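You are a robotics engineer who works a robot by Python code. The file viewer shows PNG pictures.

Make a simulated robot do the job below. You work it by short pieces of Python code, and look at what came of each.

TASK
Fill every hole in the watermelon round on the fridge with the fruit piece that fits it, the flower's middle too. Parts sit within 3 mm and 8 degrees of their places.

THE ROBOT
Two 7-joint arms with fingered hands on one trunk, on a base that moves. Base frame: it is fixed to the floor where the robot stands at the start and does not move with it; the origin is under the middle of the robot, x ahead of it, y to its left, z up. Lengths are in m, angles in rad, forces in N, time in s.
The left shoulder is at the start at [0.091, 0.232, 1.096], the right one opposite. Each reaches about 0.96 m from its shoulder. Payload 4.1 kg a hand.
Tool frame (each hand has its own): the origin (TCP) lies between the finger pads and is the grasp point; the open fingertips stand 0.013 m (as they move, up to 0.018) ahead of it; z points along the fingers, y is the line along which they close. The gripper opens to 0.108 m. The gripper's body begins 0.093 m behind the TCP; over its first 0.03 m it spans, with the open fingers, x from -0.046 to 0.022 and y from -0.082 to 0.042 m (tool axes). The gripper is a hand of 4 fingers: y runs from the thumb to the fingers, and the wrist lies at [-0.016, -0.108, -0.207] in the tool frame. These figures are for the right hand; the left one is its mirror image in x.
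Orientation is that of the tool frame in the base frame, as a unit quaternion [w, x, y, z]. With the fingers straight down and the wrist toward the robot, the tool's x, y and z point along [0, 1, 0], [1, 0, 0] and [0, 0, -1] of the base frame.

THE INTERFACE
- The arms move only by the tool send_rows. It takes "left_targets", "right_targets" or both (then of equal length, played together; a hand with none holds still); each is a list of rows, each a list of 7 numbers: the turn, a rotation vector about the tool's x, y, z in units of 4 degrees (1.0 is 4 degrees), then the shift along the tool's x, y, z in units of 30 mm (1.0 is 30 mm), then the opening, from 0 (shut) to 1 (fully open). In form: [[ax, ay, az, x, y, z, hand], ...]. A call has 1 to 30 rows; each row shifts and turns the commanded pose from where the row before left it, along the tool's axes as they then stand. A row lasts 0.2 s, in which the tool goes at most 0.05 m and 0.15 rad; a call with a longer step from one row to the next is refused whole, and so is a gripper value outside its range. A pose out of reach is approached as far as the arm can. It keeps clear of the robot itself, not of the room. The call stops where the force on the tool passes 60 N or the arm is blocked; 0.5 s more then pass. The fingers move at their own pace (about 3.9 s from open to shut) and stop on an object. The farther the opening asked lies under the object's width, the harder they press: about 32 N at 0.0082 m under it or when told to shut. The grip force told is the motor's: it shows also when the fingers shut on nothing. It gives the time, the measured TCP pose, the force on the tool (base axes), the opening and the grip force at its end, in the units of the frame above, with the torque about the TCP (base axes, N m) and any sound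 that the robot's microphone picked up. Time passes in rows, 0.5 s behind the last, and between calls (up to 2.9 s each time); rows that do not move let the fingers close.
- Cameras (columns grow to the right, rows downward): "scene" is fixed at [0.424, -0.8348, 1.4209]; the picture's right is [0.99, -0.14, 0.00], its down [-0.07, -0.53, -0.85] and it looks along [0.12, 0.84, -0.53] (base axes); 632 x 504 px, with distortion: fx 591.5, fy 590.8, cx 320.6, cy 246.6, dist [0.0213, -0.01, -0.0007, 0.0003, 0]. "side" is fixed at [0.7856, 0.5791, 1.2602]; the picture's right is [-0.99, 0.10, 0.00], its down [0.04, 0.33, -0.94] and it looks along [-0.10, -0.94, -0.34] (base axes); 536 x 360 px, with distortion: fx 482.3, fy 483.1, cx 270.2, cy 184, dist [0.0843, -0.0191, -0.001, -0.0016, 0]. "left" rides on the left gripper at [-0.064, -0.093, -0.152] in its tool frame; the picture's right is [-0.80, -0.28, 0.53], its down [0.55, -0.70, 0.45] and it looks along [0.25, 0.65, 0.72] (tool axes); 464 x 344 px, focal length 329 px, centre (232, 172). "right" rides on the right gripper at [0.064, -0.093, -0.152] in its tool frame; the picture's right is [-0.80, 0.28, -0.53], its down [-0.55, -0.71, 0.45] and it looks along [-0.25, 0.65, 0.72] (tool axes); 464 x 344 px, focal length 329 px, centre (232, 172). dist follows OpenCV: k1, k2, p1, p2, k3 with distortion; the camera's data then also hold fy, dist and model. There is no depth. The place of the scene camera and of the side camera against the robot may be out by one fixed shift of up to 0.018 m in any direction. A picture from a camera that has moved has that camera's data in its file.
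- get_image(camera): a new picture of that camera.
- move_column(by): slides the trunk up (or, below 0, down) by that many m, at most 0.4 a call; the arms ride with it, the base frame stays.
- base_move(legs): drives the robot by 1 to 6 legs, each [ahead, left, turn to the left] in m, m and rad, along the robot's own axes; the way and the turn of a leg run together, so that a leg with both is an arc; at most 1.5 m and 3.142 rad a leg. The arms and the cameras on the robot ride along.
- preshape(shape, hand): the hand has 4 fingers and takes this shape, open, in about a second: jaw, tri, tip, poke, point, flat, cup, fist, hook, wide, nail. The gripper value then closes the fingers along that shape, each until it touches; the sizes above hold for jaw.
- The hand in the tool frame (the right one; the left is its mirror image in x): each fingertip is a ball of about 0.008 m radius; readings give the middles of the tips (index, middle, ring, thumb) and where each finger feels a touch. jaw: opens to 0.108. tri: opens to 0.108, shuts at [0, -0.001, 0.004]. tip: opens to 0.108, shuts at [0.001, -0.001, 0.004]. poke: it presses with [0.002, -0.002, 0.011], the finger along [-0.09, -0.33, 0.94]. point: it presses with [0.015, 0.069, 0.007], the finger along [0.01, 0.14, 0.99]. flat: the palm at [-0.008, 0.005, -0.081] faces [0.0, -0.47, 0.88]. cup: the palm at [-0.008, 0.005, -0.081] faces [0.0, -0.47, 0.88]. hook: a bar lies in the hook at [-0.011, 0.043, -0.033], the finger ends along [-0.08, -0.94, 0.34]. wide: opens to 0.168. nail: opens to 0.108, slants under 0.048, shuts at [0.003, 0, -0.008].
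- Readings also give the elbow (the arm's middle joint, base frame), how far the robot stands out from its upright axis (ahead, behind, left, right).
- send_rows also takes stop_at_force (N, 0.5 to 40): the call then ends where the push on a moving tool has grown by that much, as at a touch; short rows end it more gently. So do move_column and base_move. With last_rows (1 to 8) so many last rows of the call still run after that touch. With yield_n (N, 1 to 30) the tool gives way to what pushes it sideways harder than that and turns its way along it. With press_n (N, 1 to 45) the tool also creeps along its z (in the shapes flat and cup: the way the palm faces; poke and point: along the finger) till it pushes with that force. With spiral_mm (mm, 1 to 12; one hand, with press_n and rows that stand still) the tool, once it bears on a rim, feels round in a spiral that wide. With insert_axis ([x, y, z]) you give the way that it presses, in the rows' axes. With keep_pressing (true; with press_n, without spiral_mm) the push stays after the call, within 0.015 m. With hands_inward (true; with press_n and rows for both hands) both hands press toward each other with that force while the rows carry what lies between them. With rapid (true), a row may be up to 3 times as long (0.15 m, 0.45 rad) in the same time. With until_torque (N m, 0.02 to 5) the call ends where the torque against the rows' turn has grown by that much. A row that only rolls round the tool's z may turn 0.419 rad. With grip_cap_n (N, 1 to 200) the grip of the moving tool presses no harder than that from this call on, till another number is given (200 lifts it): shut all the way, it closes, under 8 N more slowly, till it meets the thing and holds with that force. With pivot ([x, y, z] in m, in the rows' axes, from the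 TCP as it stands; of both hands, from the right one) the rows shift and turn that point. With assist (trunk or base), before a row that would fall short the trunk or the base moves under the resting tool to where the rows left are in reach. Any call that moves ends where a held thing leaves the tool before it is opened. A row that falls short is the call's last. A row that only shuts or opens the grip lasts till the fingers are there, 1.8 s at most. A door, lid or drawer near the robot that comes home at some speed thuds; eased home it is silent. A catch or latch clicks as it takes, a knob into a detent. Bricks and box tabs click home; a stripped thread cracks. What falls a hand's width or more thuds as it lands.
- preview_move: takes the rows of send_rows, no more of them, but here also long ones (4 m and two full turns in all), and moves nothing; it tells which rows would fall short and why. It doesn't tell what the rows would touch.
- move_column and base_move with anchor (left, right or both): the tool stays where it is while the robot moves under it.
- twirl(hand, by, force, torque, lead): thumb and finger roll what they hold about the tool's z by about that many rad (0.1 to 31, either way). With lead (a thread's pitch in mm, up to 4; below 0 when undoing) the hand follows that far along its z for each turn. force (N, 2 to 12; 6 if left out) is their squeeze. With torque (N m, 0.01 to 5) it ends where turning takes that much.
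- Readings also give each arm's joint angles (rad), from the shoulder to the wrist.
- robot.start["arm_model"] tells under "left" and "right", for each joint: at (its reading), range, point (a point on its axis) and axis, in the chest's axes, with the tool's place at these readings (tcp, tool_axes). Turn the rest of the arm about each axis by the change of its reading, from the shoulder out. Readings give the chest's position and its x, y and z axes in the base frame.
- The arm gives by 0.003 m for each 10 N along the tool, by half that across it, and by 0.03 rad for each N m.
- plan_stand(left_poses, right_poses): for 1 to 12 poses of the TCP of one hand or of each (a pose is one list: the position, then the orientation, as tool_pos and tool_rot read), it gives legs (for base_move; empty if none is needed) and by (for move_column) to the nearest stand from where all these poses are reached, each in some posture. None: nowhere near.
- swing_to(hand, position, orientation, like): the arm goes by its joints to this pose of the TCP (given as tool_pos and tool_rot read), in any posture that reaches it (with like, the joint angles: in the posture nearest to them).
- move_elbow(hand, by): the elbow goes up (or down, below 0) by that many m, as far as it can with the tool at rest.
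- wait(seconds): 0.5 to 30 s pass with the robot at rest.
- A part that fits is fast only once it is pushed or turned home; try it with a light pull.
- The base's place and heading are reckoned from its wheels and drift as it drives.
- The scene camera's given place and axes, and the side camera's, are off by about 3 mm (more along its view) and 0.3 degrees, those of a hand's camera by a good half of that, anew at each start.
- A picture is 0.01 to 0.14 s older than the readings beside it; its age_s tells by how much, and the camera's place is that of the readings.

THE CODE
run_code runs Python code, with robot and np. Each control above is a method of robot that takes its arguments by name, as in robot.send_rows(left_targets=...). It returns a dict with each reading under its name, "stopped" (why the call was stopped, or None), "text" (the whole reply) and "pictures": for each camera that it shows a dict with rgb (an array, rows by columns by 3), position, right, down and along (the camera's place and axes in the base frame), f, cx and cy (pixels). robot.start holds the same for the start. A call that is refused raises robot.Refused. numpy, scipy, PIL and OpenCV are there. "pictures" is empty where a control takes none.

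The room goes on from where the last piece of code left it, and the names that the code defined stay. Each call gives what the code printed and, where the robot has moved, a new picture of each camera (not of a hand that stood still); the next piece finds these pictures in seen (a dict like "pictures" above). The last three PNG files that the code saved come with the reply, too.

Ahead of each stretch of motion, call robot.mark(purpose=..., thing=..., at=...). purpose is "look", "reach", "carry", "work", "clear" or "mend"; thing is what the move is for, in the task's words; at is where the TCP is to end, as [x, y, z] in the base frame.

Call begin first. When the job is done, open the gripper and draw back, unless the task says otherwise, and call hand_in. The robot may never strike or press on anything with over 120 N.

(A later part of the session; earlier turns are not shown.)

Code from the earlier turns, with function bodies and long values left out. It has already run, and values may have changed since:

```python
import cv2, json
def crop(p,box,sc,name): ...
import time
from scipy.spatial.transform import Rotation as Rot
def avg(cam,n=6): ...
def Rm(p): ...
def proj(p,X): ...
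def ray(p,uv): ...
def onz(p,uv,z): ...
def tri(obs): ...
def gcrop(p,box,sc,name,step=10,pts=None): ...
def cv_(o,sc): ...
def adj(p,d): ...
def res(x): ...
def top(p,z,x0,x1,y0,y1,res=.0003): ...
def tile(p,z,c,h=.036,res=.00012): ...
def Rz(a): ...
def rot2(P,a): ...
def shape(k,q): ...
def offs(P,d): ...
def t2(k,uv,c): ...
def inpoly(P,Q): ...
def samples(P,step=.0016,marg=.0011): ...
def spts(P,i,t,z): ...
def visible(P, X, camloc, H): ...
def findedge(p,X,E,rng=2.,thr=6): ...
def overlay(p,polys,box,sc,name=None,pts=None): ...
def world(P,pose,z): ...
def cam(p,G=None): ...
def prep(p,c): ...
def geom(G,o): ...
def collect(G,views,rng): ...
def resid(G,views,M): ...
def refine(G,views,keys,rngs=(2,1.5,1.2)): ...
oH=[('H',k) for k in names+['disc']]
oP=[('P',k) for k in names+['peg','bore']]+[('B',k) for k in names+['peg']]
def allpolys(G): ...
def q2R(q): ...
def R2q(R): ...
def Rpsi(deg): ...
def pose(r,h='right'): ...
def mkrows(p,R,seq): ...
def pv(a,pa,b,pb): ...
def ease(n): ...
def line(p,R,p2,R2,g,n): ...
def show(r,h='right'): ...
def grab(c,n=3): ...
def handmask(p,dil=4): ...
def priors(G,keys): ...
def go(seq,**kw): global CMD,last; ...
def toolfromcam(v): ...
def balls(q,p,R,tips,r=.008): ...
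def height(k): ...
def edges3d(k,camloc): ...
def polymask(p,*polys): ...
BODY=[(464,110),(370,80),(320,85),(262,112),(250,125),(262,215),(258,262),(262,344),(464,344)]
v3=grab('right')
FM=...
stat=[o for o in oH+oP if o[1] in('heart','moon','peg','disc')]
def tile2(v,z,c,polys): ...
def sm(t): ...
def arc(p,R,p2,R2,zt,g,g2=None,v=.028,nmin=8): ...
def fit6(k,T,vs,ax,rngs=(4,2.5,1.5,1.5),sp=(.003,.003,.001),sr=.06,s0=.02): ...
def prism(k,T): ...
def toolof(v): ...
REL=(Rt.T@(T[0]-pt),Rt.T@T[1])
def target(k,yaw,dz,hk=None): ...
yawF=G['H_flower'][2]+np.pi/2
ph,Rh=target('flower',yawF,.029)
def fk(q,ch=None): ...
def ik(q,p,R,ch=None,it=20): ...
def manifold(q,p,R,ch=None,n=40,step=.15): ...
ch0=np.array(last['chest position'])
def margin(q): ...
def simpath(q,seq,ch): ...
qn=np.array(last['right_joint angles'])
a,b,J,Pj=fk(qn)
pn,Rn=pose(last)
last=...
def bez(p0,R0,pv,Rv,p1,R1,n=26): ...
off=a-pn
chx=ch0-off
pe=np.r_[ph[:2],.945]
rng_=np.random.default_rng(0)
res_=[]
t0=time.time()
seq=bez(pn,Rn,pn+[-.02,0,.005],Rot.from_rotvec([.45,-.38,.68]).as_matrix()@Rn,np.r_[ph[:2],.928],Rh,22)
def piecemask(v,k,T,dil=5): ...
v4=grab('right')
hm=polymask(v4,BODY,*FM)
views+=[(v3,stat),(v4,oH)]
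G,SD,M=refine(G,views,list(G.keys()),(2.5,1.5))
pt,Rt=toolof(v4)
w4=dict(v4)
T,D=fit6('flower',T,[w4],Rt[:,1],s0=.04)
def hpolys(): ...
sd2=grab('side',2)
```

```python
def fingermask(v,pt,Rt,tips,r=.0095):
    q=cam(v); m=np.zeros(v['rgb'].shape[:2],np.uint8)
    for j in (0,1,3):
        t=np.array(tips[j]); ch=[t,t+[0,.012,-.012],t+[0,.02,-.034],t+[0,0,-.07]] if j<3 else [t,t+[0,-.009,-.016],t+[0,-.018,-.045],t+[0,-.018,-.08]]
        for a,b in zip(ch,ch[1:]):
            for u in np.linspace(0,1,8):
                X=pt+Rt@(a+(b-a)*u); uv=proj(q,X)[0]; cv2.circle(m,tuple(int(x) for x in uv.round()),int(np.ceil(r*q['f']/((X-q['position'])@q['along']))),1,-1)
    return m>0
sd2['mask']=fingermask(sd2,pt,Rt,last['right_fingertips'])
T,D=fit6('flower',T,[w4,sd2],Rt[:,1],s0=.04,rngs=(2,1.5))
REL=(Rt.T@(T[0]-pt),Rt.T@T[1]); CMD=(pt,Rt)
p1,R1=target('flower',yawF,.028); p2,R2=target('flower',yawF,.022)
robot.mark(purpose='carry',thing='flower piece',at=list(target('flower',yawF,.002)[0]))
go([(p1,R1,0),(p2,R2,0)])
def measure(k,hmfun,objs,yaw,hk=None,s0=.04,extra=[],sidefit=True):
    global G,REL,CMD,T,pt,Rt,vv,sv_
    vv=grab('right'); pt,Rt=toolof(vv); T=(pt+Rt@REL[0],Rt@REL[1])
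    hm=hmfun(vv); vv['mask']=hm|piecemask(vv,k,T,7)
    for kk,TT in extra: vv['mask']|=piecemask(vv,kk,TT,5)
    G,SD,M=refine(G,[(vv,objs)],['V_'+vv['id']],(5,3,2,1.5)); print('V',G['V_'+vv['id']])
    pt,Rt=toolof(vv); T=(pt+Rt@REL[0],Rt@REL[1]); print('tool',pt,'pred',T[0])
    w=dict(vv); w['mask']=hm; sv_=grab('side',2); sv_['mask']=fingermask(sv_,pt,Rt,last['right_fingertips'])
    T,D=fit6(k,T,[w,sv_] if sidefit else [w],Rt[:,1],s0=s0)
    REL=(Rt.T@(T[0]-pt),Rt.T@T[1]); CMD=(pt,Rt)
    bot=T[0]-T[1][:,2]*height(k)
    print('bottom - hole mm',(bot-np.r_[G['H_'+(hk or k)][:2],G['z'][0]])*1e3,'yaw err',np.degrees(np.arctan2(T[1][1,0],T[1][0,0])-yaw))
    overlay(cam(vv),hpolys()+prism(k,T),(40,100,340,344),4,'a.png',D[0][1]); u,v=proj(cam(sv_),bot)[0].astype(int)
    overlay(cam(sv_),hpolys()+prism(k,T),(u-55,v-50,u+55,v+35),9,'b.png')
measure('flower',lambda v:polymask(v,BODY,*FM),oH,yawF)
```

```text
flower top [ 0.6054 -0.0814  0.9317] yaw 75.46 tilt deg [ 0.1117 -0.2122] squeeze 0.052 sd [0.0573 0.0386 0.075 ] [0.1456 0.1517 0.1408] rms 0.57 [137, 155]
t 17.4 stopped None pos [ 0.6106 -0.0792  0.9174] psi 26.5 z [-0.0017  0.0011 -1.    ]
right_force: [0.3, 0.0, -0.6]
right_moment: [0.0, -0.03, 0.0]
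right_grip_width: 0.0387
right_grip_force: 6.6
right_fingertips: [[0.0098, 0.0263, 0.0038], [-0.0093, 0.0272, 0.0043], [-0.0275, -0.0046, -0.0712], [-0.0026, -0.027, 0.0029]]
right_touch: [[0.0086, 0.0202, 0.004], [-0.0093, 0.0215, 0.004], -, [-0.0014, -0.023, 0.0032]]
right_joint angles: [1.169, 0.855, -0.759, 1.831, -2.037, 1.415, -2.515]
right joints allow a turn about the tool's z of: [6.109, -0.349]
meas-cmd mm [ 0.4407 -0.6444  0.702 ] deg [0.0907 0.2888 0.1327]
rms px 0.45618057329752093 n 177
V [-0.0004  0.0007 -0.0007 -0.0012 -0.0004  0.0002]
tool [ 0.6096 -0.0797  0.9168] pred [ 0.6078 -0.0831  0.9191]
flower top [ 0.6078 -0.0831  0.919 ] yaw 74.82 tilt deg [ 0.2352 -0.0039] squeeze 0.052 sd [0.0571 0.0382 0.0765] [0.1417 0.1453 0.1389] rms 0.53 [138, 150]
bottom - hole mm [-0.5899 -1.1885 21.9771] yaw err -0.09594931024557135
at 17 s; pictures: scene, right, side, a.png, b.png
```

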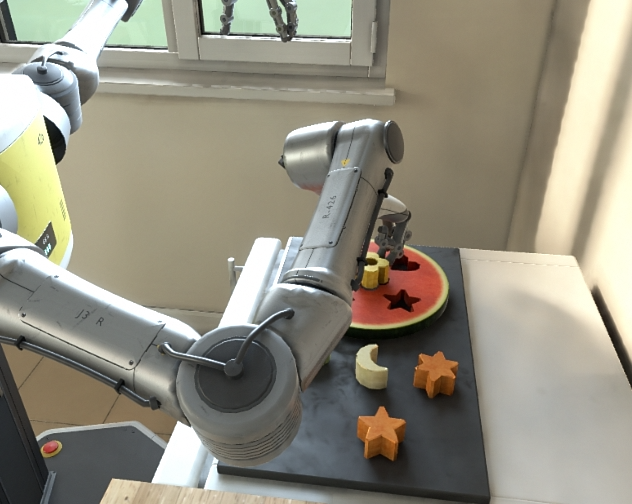

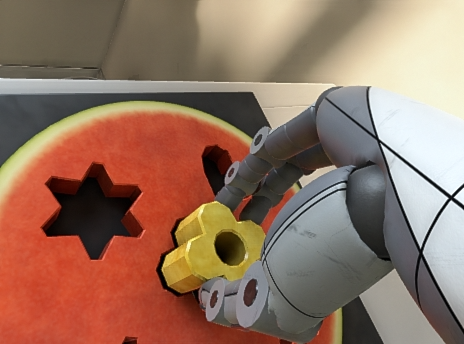

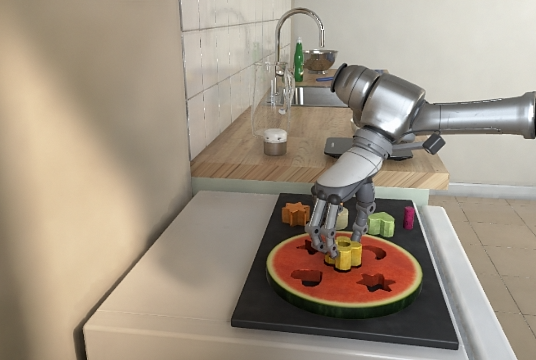

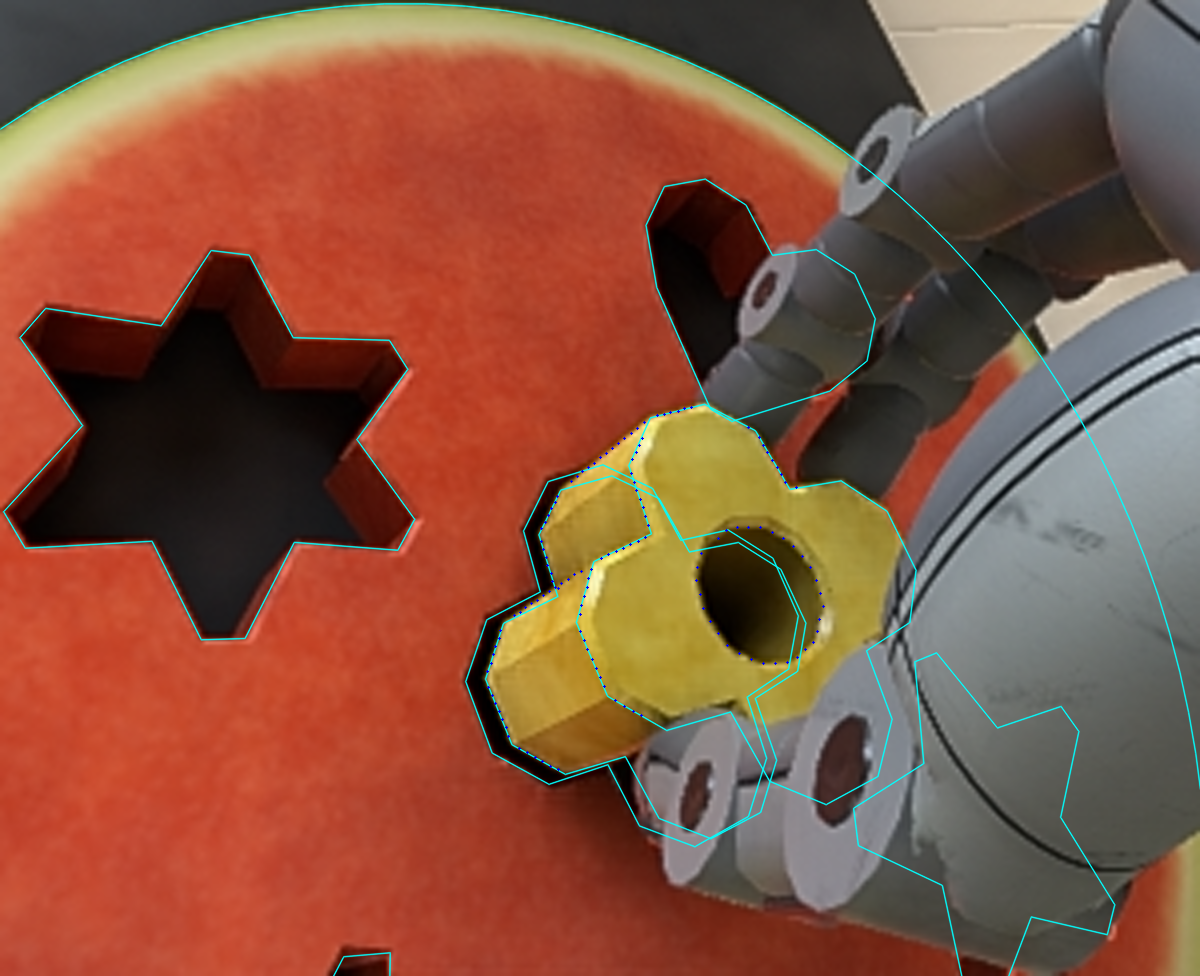

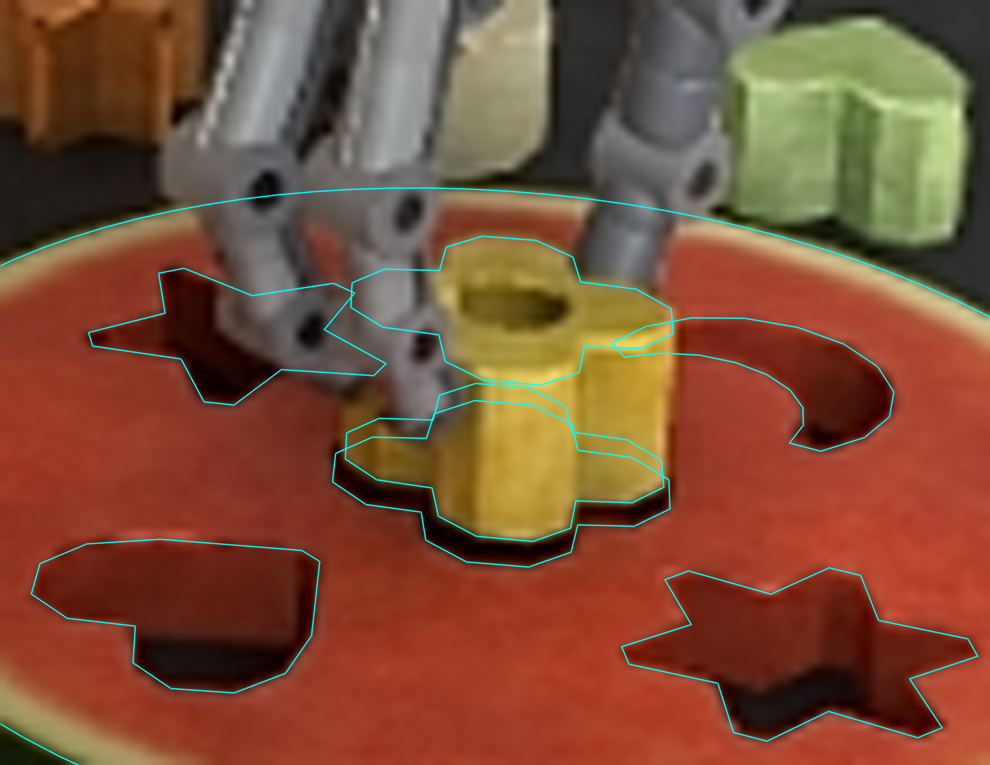

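```python
def insert(k,yaw,dzs,hk=None,f=4):
    return go([target(k,yaw,d,hk)+(0,) for d in dzs],stop_at_force=f)
insert('flower',yawF,[.021,.019,.016,.012,.008,.005,.003])
measure('flower',lambda v:polymask(v,BODY,*FM),oH,yawF,sidefit=False)
```

```text
t 19.2 stopped None pos [ 0.612  -0.0777  0.8977] psi 26.4 z [ 0.0055  0.0013 -1.    ]
right_force: [0.2, 0.6, -0.7]
right_moment: [0.01, -0.01, -0.02]
right_grip_width: 0.0388
right_grip_force: 7.2
right_fingertips: [[0.0098, 0.0263, 0.0038], [-0.0093, 0.0272, 0.0043], [-0.0275, -0.0046, -0.0712], [-0.0026, -0.027, 0.0029]]
right_touch: [[0.009, 0.0199, 0.0039], [-0.0094, 0.0208, 0.0043], -, [-0.0019, -0.0229, 0.0033]]
right_joint angles: [1.143, 0.848, -0.78, 1.84, -2.073, 1.386, -2.506]
right joints allow a turn about the tool's z of: [5.76, -0.349]
meas-cmd mm [ 1.8836  0.855  -0.0833] deg [ 0.0803 -0.1542 -0.0609]
rms px 0.4959168801414191 n 170
V [-0.0013  0.0004 -0.0009 -0.0006 -0.0013  0.0004]
tool [ 0.6107 -0.0783  0.8968] pred [ 0.6089 -0.0816  0.899 ]
flower top [ 0.6094 -0.0816  0.8984] yaw 75.04 tilt deg [-0.5953  0.2715] squeeze 0.051 sd [0.3088 0.0428 0.4448] [0.3615 0.5176 0.2235] rms 0.51 [109]
bottom - hole mm [1.4262 0.0961 1.3184] yaw err 0.11748026091959213
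at 19 s; pictures: scene, right, side, a.png, b.png
```

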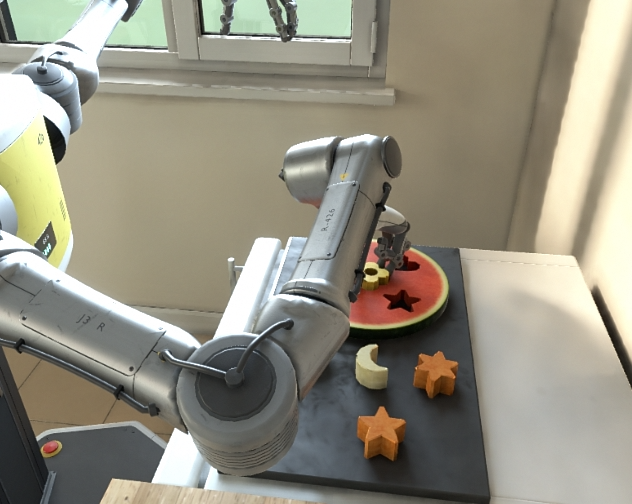

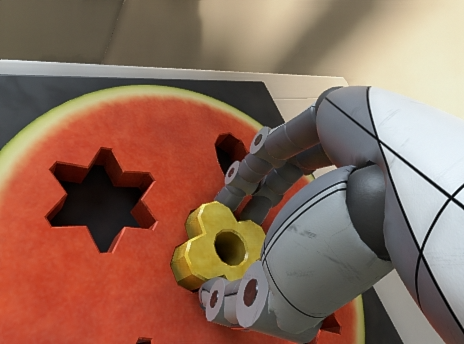

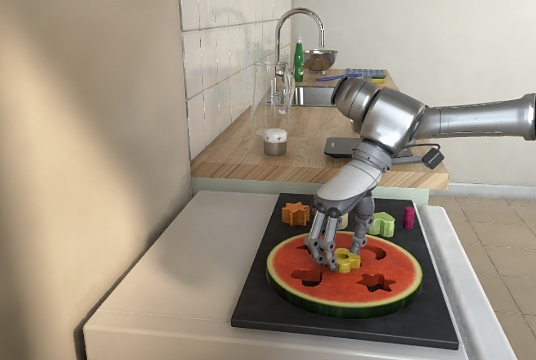

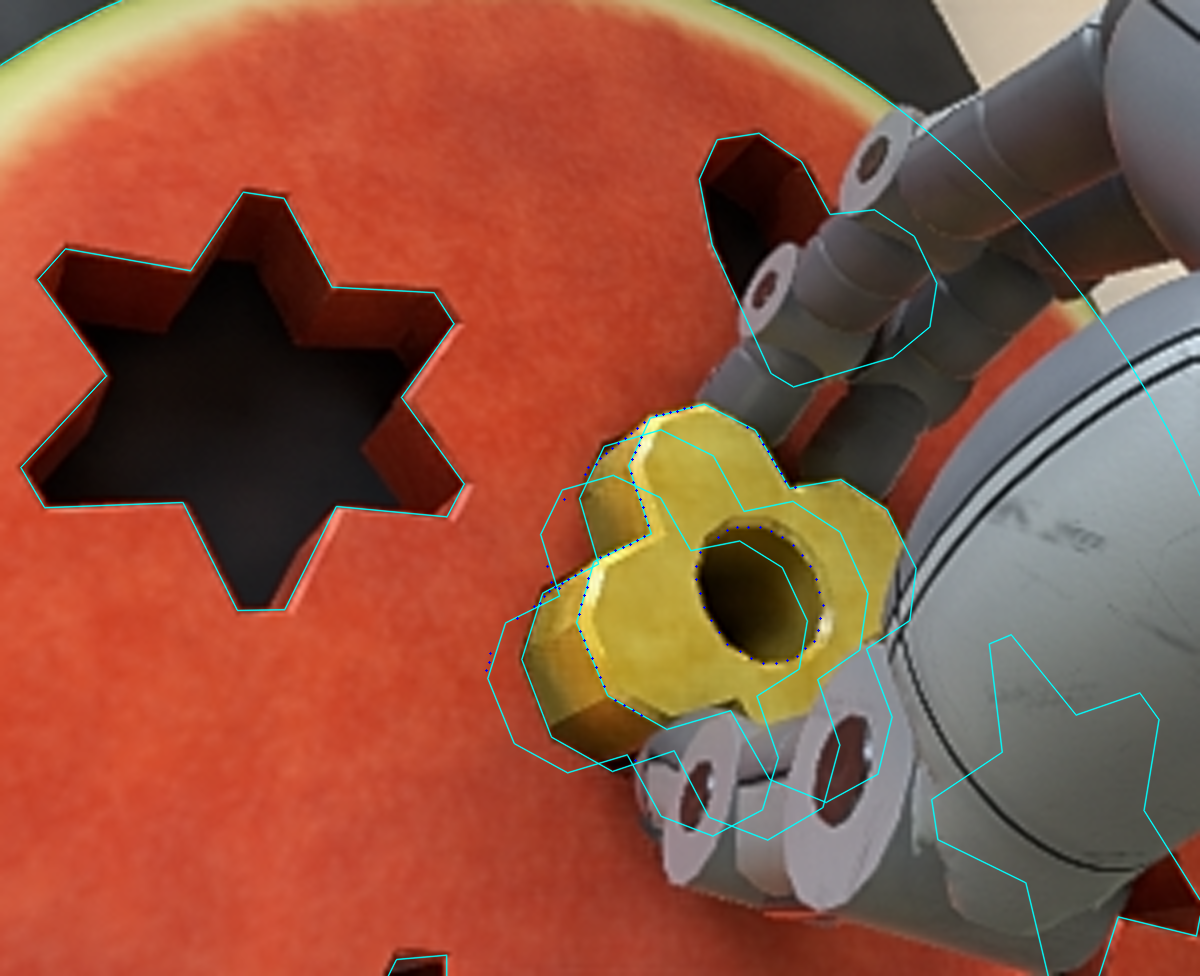

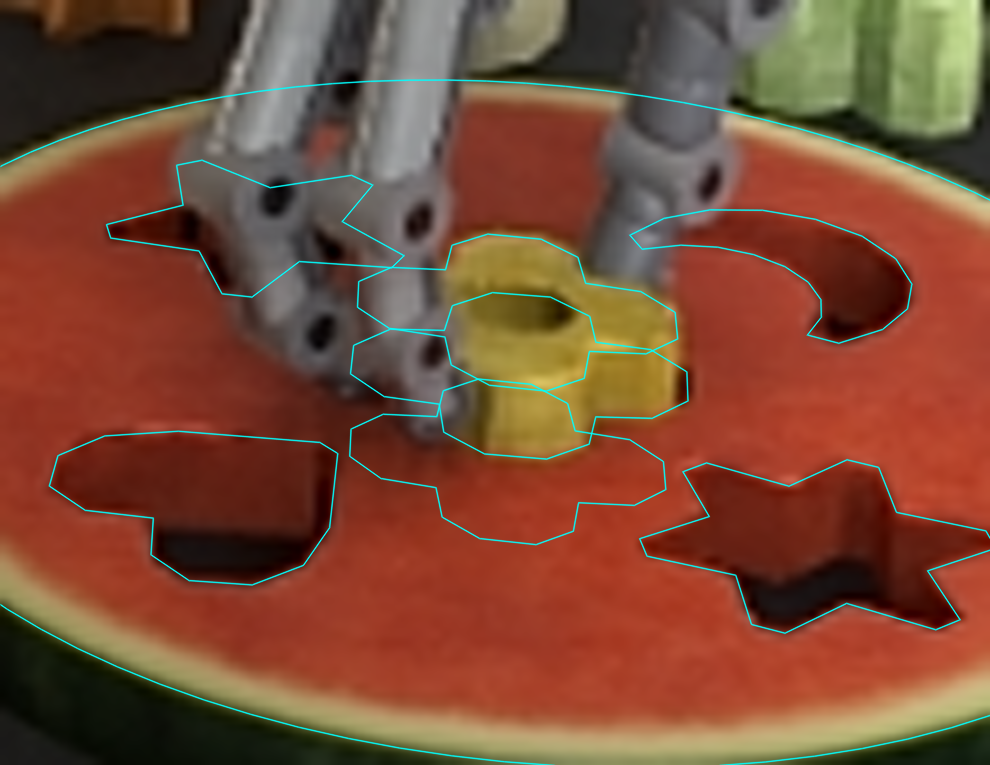

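```python
qn=np.array(last['right_joint angles']); print(last['right_elbow'],fk(qn)[3][3])
plan=[('s5',3,-3),('s6',-28,-35),('moon',3,28),('heart',-30,-62),('peg',25,25)]
for q in [qn]+manifold(ik(qn,pt,Rt),pt,Rt,step=.3)[5:10]:
    print('start',q.round(2),fk(q)[3][3]); pc_,Rc=pt,Rt; o=[]
    for k,pa,pb in plan:
        for xy,ps in((G['P_'+k][:2],pa),(G['H_'+(k if k!='peg' else 'flower')][:2],pb)):
            p2=np.r_[xy,.896]; q,m,j,mx,sv=simpath(q,arc(pc_,Rc,p2,Rpsi(ps),.953,0),ch0); pc_,Rc=p2,Rpsi(ps); o.append('%s %.2f/%d z%.2f'%(k,m,j,fk(q)[3][3][2]))
    print('    ',' | '.join(o))
```

```text
[0.4073, -0.4435, 1.0223] [ 0.4081 -0.4403  1.0244]
start [ 1.14  0.85 -0.78  1.84 -2.07  1.39 -2.51] [ 0.4081 -0.4403  1.0244]
     s5 0.41/7 z1.09 | s5 0.37/6 z1.03 | s6 0.29/6 z1.05 | s6 -0.18/6 z1.04 | moon -0.18/6 z1.05 | moon 0.47/4 z1.02 | heart -0.02/6 z1.05 | heart -0.21/6 z1.06 | peg -0.18/6 z1.08 | peg 0.16/4 z1.02
start [ 1.26  0.93 -0.97  1.83 -1.99  1.25 -2.44] [ 0.4063 -0.4512  1.0698]
     s5 0.44/7 z1.14 | s5 0.45/7 z1.08 | s6 0.41/6 z1.09 | s6 -0.05/6 z1.08 | moon -0.05/6 z1.10 | moon 0.47/4 z1.07 | heart 0.12/6 z1.10 | heart -0.10/6 z1.09 | peg -0.08/6 z1.14 | peg 0.15/4 z1.07
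start [ 1.4   0.98 -1.18  1.83 -1.93  1.11 -2.37] [ 0.405  -0.4522  1.1162]
     s5 0.46/7 z1.16 | s5 0.46/7 z1.12 | s6 0.52/6 z1.14 | s6 0.09/6 z1.13 | moon 0.09/6 z1.14 | moon 0.47/4 z1.12 | heart 0.25/4 z1.15 | heart 0.02/6 z1.13 | peg 0.03/6 z1.17 | peg 0.14/4 z1.12
start [ 1.55  1.01 -1.38  1.83 -1.87  0.98 -2.32] [ 0.4026 -0.4461  1.1603]
     s5 0.46/7 z1.18 | s5 0.47/7 z1.17 | s6 0.64/6 z1.18 | s6 0.24/6 z1.18 | moon 0.24/6 z1.18 | moon 0.47/4 z1.17 | heart 0.25/4 z1.19 | heart 0.14/6 z1.16 | peg 0.13/4 z1.19 | peg 0.14/4 z1.16
start [ 1.7   1.02 -1.59  1.82 -1.82  0.85 -2.27] [ 0.3991 -0.4337  1.2024]
     s5 0.47/7 z1.20 | s5 0.48/7 z1.21 | s6 0.74/4 z1.21 | s6 0.40/6 z1.23 | moon 0.40/6 z1.21 | moon 0.47/4 z1.21 | heart 0.26/4 z1.24 | heart 0.26/4 z1.20 | peg 0.13/4 z1.21 | peg 0.14/4 z1.21
start [ 1.85  0.99 -1.8   1.82 -1.77  0.72 -2.22] [ 0.3947 -0.4149  1.2425]
     s5 0.47/7 z1.22 | s5 0.49/7 z1.25 | s6 0.62/3 z1.25 | s6 0.57/6 z1.27 | moon 0.48/4 z1.24 | moon 0.47/4 z1.25 | heart 0.26/4 z1.28 | heart 0.27/4 z1.23 | peg 0.14/4 z1.24 | peg 0.14/4 z1.26
at 19 s; pictures: none, as the robot has not moved
```

```python
def grasp(k,dyaw,c_tool,c_piece=(0,0),z=.8955):
    P=G['P_'+k]; R=Rpsi(np.degrees(P[2])+dyaw)
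    return np.r_[P[:2]+rot2(np.array(c_piece,float),P[2]),z]-R@[c_tool[0],c_tool[1],0],R
def release_and_reach(k_old,k_new,g1,g2,pg,Rg,zt=.945,dz=.012):
    p0,R0=CMD; up=p0+[0,0,.001]
    seq=arc(up,R0,pg+[0,0,dz],Rg,zt,g1,g2,v=.026)
    t=robot.preview_move(right_targets=mkrows(p0,R0,seq))['text']; print(t.split('\n')[0])
    assert t.startswith('every row')
    robot.mark(purpose='clear',thing=k_old,at=list(up))
    go([(p0,R0,g1),(up,R0,g1)])
    assert last['stopped'] is None and last['right_grip_force']<1.5
    robot.mark(purpose='reach',thing=k_new,at=list(pg))
    go(seq)
GR={'s5':(-2.3,(-.0016,-.002))}
pg,Rg=grasp('s5',*GR['s5'])
release_and_reach('flower piece','five-pointed star piece',.55,.55,pg,Rg)
```

```text
every row is in reach
t 21.0 stopped None pos [ 0.6119 -0.0782  0.8987] psi 26.4 z [ 0.0055  0.0013 -1.    ]
right_force: [1.1, -0.8, 0.7]
right_moment: [-0.01, 0.01, 0.04]
right_grip_width: 0.0592
right_grip_force: 0.0
right_fingertips: [[0.0089, 0.037, 0.0043], [-0.0096, 0.037, 0.0045], [-0.0274, -0.0085, -0.0597], [-0.0041, -0.038, 0.0029]]
right_joint angles: [1.145, 0.85, -0.778, 1.84, -2.072, 1.388, -2.506]
right joints allow a turn about the tool's z of: [5.934, -0.349]
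meas-cmd mm [1.2323 0.1281 0.9277] deg [ 0.1681  0.0125 -0.0034]
t 24.6 stopped None pos [ 0.566  -0.3788  0.9071] psi 3.0 z [ 0.0042  0.0015 -1.    ]
right_force: [-0.5, 0.0, 0.5]
right_moment: [-0.01, 0.01, -0.03]
right_grip_width: 0.0592
right_grip_force: 0.1
right_fingertips: [[0.0089, 0.037, 0.0043], [-0.0096, 0.037, 0.0045], [-0.0274, -0.0085, -0.0597], [-0.0041, -0.038, 0.0029]]
right_joint angles: [0.672, 1.524, -0.48, 1.929, -1.833, 1.148, -2.564]
right joints allow a turn about the tool's z of: [5.76, -0.175]
meas-cmd mm [ 3.6567 -2.2015 -0.4   ] deg [ 0.0868 -0.2412  0.3081]
at 25 s; pictures: scene, right, side
```

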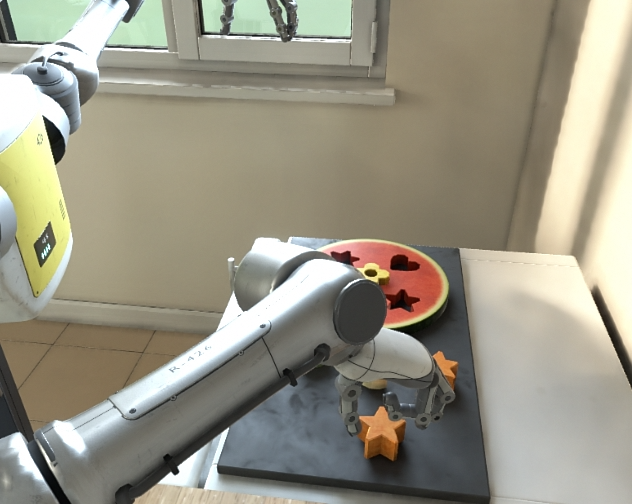

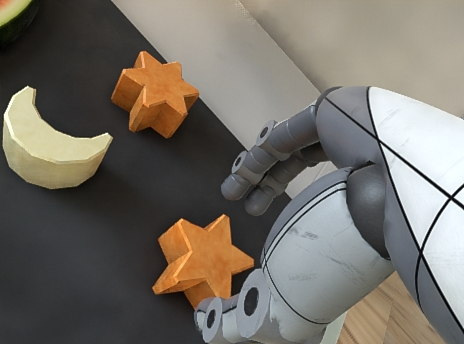

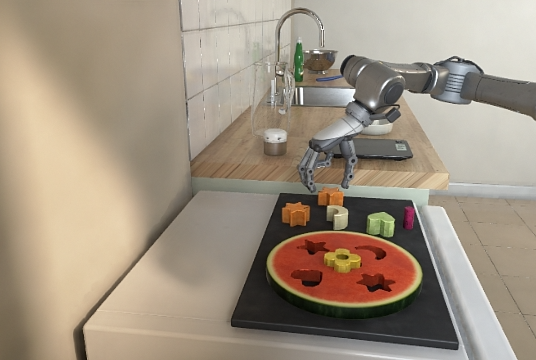

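```python
def look_piece(left_on_board):
    global G,CMD,pt,Rt,vv
    vv=grab('right'); vv['mask']=handmask(vv)
    objs=[o for o in oP if o[1] in left_on_board]
    G,SD,M=refine(G,[(vv,objs)],['V_'+vv['id']],(5,3,2,1.5)); print('V',G['V_'+vv['id']])
    pt,Rt=toolof(vv); CMD=(pt,Rt); print('tool',pt,'psi',np.degrees(np.arctan2(Rt[1,1],Rt[0,1])),'read',pose(last)[0])
    views.append((vv,objs))
    overlay(cam(vv),[world(*geom(G,o)) for o in objs]+balls(vv,pt,Rt,last['right_fingertips']),(0,40,320,344),4,'a.png')
look_piece(['s5','s6','moon'])
G,SD,M=refine(G,views,[k for k in G if k[:2]!='V_' or k[2:] in [v.get('id') for v,_ in views]],(1.5,1.5))
pt,Rt=toolof(vv); CMD=(pt,Rt); pg,Rg=grasp('s5',*GR['s5']); print(pt,pg,G['z'],G['C_right'],G['S_s5'],G['clr'])
```

```text
rms px 0.3678808694002273 n 387
V [ 0.0001 -0.0003 -0.0006 -0.0014 -0.0007 -0.0008]
tool [ 0.5651 -0.3782  0.9086] psi 2.8951145999540775 read [ 0.566  -0.3788  0.9071]
rms px 0.3180705720046688 n 6054
[ 0.5652 -0.3783  0.9085] [ 0.5625 -0.3769  0.8955] [0.8671 0.8856 0.8969] [ 0.0001 -0.0011  0.0027 -0.0023 -0.001   0.0004] [0.028  0.0022 0.0151] [0.0009]
at 25 s; pictures: a.png
```

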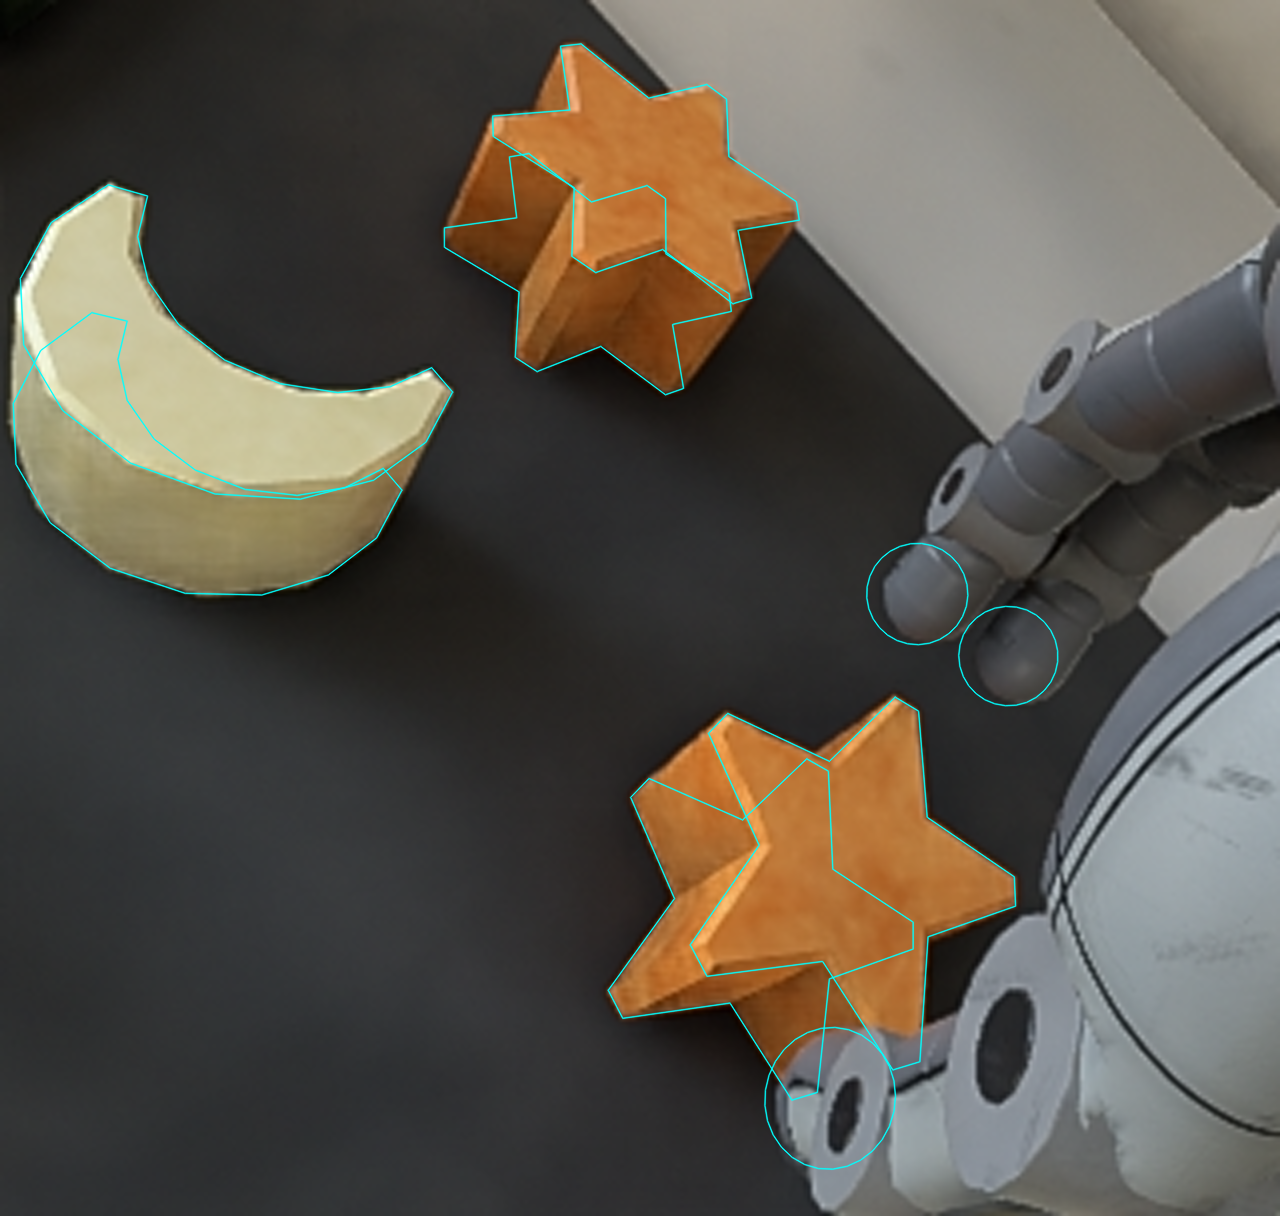

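```python
DT=np.array([-.0012,.0004,-.0008])
sc_,sd_=grab('scene',1),grab('side',2); tips=last['right_fingertips']; pq=pt+Rt@DT
overlay(cam(vv),balls(vv,pq,Rt,tips),(170,150,300,344),6,'a.png')
overlay(cam(sc_),allpolys(G)+balls(sc_,pq,Rt,tips),(325,370,465,465),8,'b.png')
overlay(cam(sd_),allpolys(G)+balls(sd_,pq,Rt,tips),(280,150,370,225),11,'c.png');
```

```text
at 25 s; pictures: a.png, b.png, c.png
```

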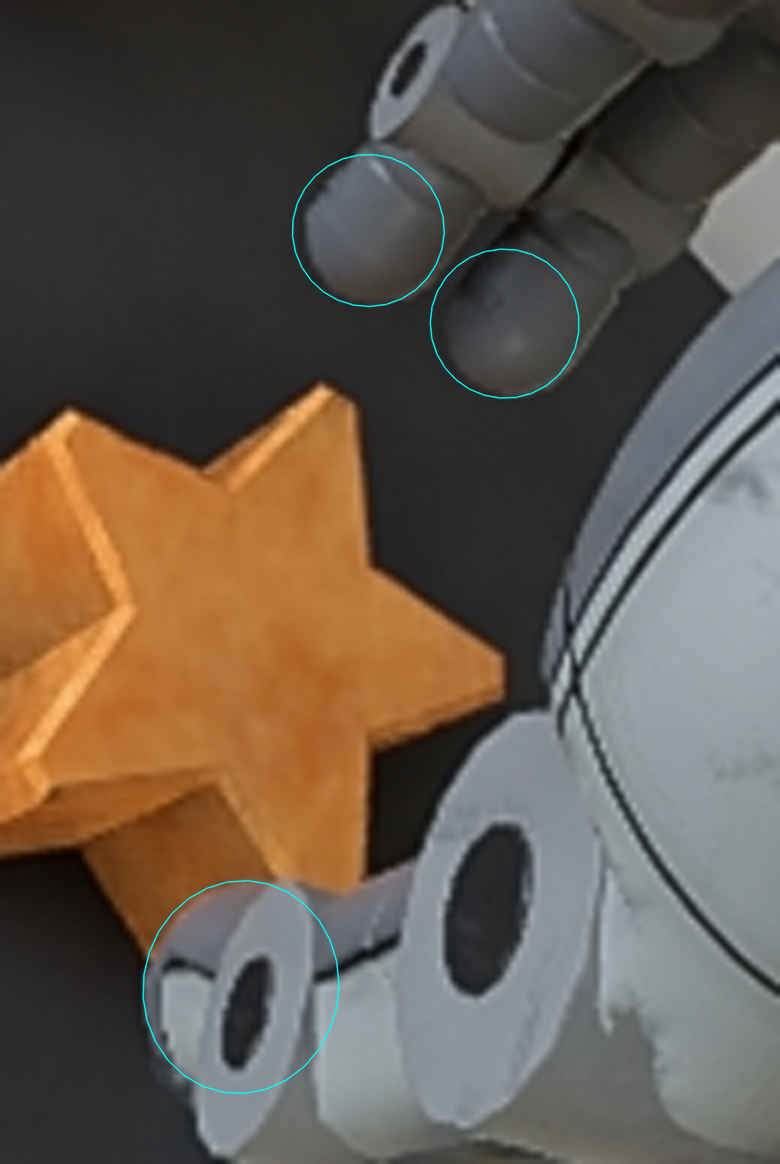

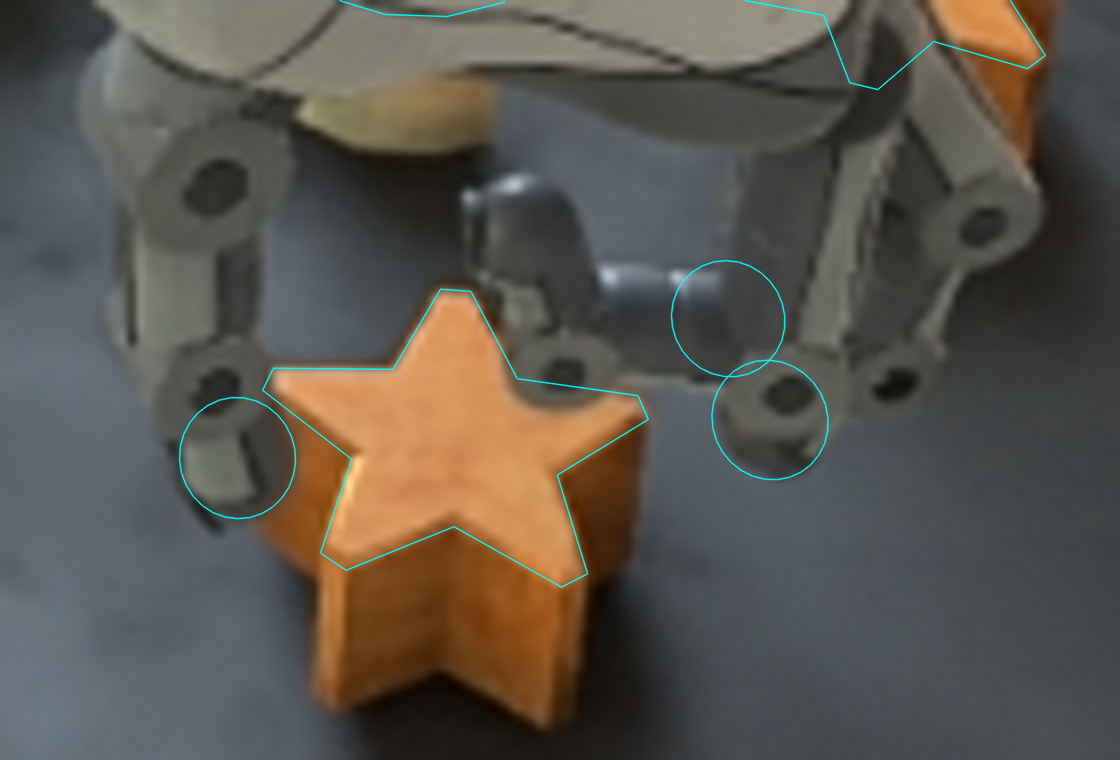

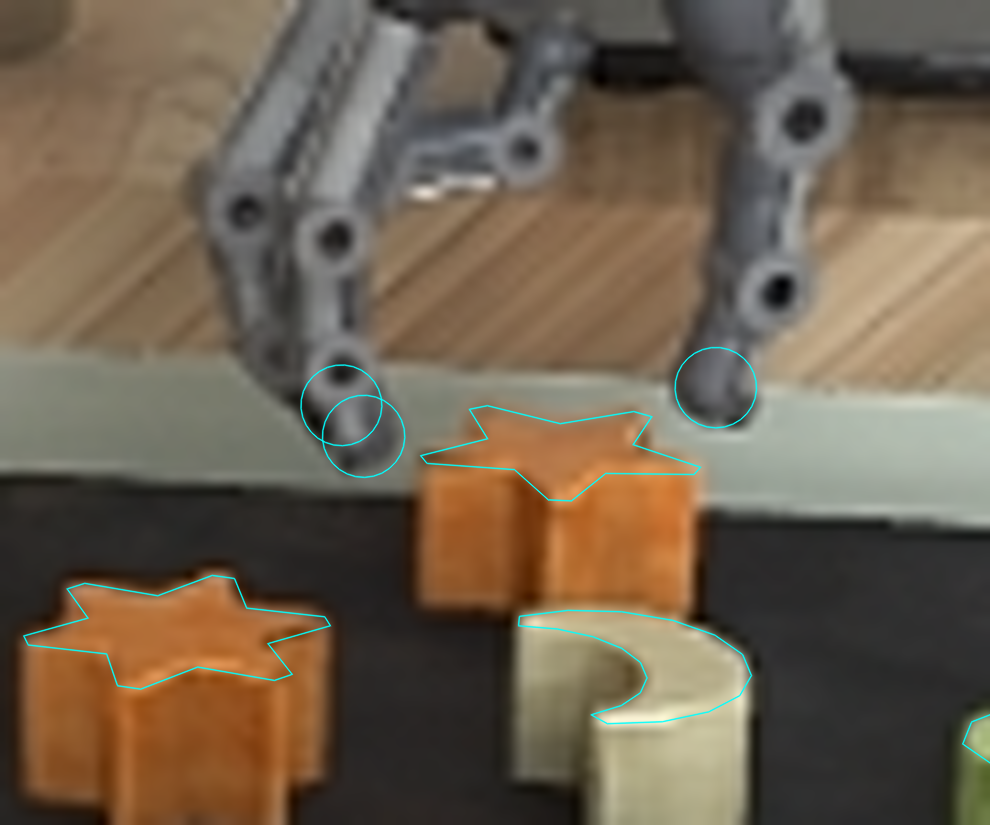

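```python
def grasp(k,dyaw,c_tool,c_piece=(0,0),z=.8958):
    P=G['P_'+k]; R=Rpsi(np.degrees(P[2])+dyaw)
    return np.r_[P[:2]+rot2(np.array(c_piece,float),P[2]),z]-R@([c_tool[0],c_tool[1],0]+DT),R
def descend(pg,Rg,g):
    p0=CMD[0]; go([(np.r_[pg[:2],p0[2]+(pg[2]-p0[2])*.3],Rg,g),(np.r_[pg[:2],p0[2]+(pg[2]-p0[2])*.75],Rg,g),(pg,Rg,g)])
pg,Rg=grasp('s5',*GR['s5']); robot.mark(purpose='reach',thing='five-pointed star piece',at=list(pg))
descend(pg,Rg,.55); look_piece(['s5','s6','moon']); print('to go (tool mm)',Rg.T@(pg-pt)*1e3)
```

```text
t 25.6 stopped None pos [ 0.5632 -0.376   0.895 ] psi 3.0 z [ 0.0042  0.0015 -1.    ]
right_force: [-0.7, 0.1, -0.1]
right_moment: [-0.02, -0.01, 0.03]
right_grip_width: 0.0592
right_grip_force: 0.1
right_fingertips: [[0.0089, 0.037, 0.0043], [-0.0096, 0.037, 0.0045], [-0.0274, -0.0085, -0.0597], [-0.0041, -0.038, 0.0029]]
right_joint angles: [0.649, 1.52, -0.487, 1.948, -1.859, 1.129, -2.543]
right joints allow a turn about the tool's z of: [5.76, -0.175]
meas-cmd mm [ 1.1743 -0.3078  0.    ] deg [ 0.087  -0.2412  0.1997]
rms px 0.353050430471548 n 372
V [-0.      0.     -0.0003 -0.0002 -0.0003 -0.0006]
tool [ 0.5615 -0.3757  0.8956] psi 2.841556392285162 read [ 0.5632 -0.376   0.895 ]
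to go (tool mm) [0.005  0.5695 0.6285]
at 26 s; pictures: scene, right, side, a.png
```

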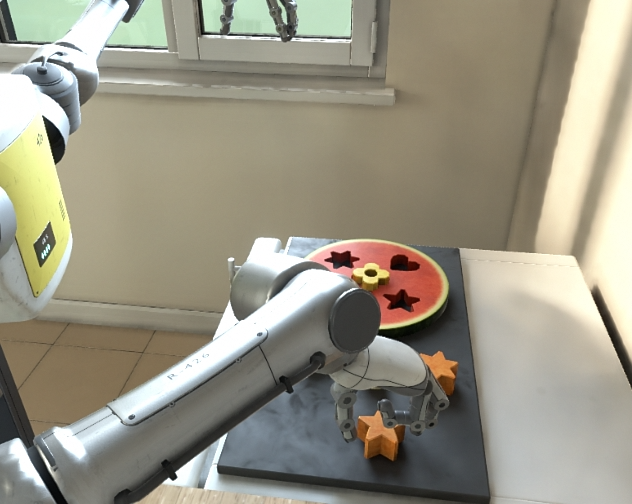

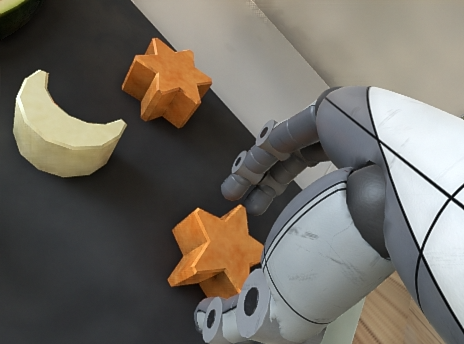

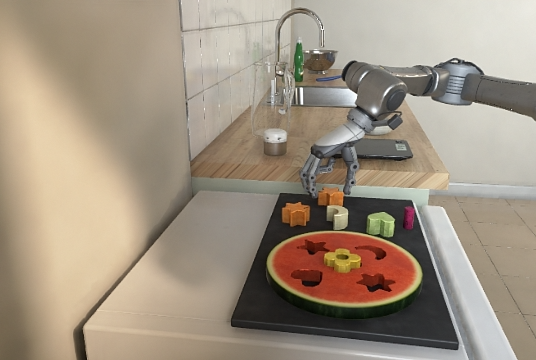

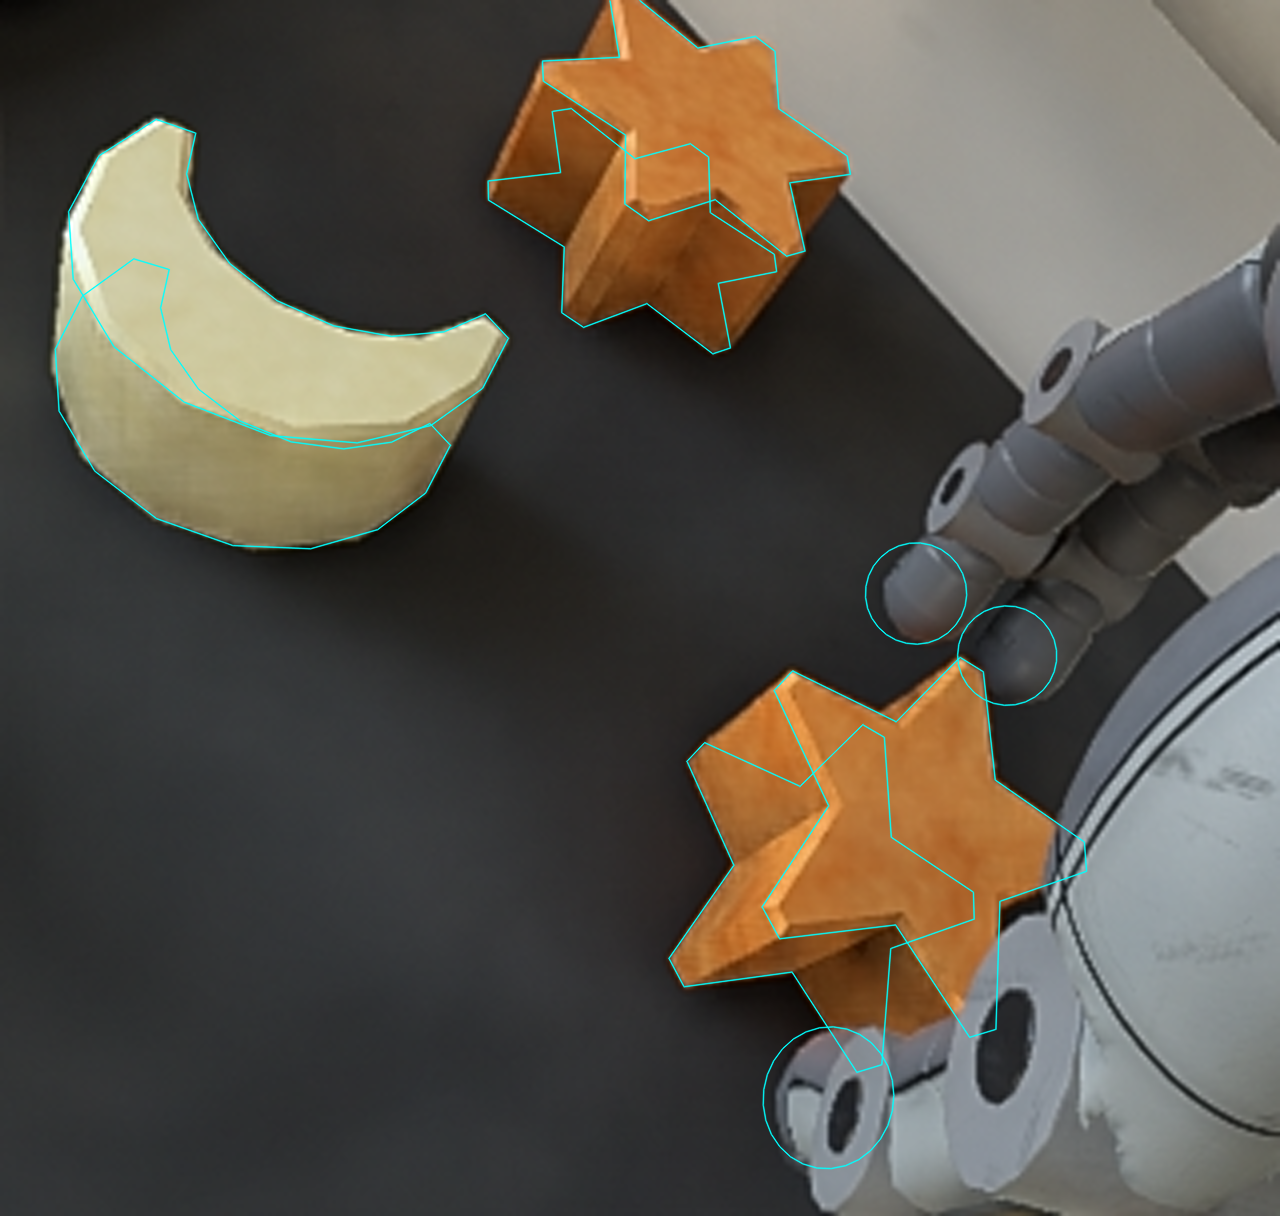

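```python
def hm_auto(v):
    p,R=toolof(v); tips=last['right_fingertips']; q=cam(v)
    m=polymask(v,BODY); mm=np.zeros(m.shape,np.uint8)
    t=np.array(tips[3]); ch=[t,t+[0,-.008,-.016],t+[0,-.016,-.045]]
    for a,b,r in zip(ch,ch[1:],(.0088,.0115)):
        for u in np.linspace(0,1,8):
            X=p+R@(DT+a+(b-a)*u); uv=proj(q,X)[0]; cv2.circle(mm,tuple(int(x) for x in uv.round()),int(np.ceil((r if r<.01 else .009+.003*u)*q['f']/((X-q['position'])@q['along']))),1,-1)
    return m|(mm>0)
def after_grip(k,others,s0=.03):
    global G,REL,CMD,T,pt,Rt,vv
    vv=grab('right'); T0=(np.r_[G['P_'+k][:2],G['z'][0]+height(k)],Rz(G['P_'+k][2])); vv['mask']=handmask(vv)|piecemask(vv,k,T0,8)
    G,SD,M=refine(G,[(vv,others)],['V_'+vv['id']],(4,2,1.5))
    pt,Rt=toolof(vv); w=dict(vv); w['mask']=hm_auto(vv)
    T,D=fit6(k,T0,[w],Rt[:,1],s0=s0,rngs=(6,4,2.5,1.5,1.5),sp=(.003,.003,.0003)); print('was',T0[0],np.degrees(G['P_'+k][2]))
    REL=(Rt.T@(T[0]-pt),Rt.T@T[1]); CMD=(pt,Rt); print('rel',REL[0])
    overlay(cam(vv),prism(k,T),(140,160,300,344),6,'a.png',D[0][1])
def onb(*ks): return [o for o in oP if o[1] in ks]
go([(pt,Rt,0)]*2,grip_cap_n=6)
after_grip('s5',onb('s6','moon'))
```

```text
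t 28.7 stopped None pos [ 0.5619 -0.3745  0.8969] psi 3.0 z [ 0.0028  0.0029 -1.    ]
right_force: [-1.3, 0.1, 0.5]
right_mean force: [-0.09, -0.01, 0.7]
right_moment: [0.0, 0.06, -0.01]
right_grip_width: 0.0205
right_grip_force: 6.1
right_fingertips: [[0.0108, 0.0096, 0.0052], [-0.0095, 0.0108, 0.0045], [-0.0264, -0.0081, -0.0655], [-0.0033, -0.0347, 0.0028]]
right_touch: [[0.0046, 0.009, 0.0045], [-0.0048, 0.0067, 0.0055], -, [-0.0029, -0.0289, 0.0035]]
right_joint angles: [0.653, 1.52, -0.487, 1.946, -1.857, 1.133, -2.545]
right joints allow a turn about the tool's z of: [5.76, -0.175]
meas-cmd mm [0.4428 1.2249 1.2715] deg [ 0.0788 -0.0134  0.1584]
rms px 0.39300976568580603 n 261
s5 top [ 0.5607 -0.3796  0.8969] yaw 2.40 tilt deg [-1.3976  0.9999] squeeze 0.034 sd [0.2486 0.171  0.2879] [0.4586 0.4939 0.289 ] rms 0.66 [72]
was [ 0.5606 -0.3786  0.8969] 5.100242538281542
rel [-0.0038 -0.0009 -0.0008]
at 29 s; pictures: scene, right, side, a.png
```

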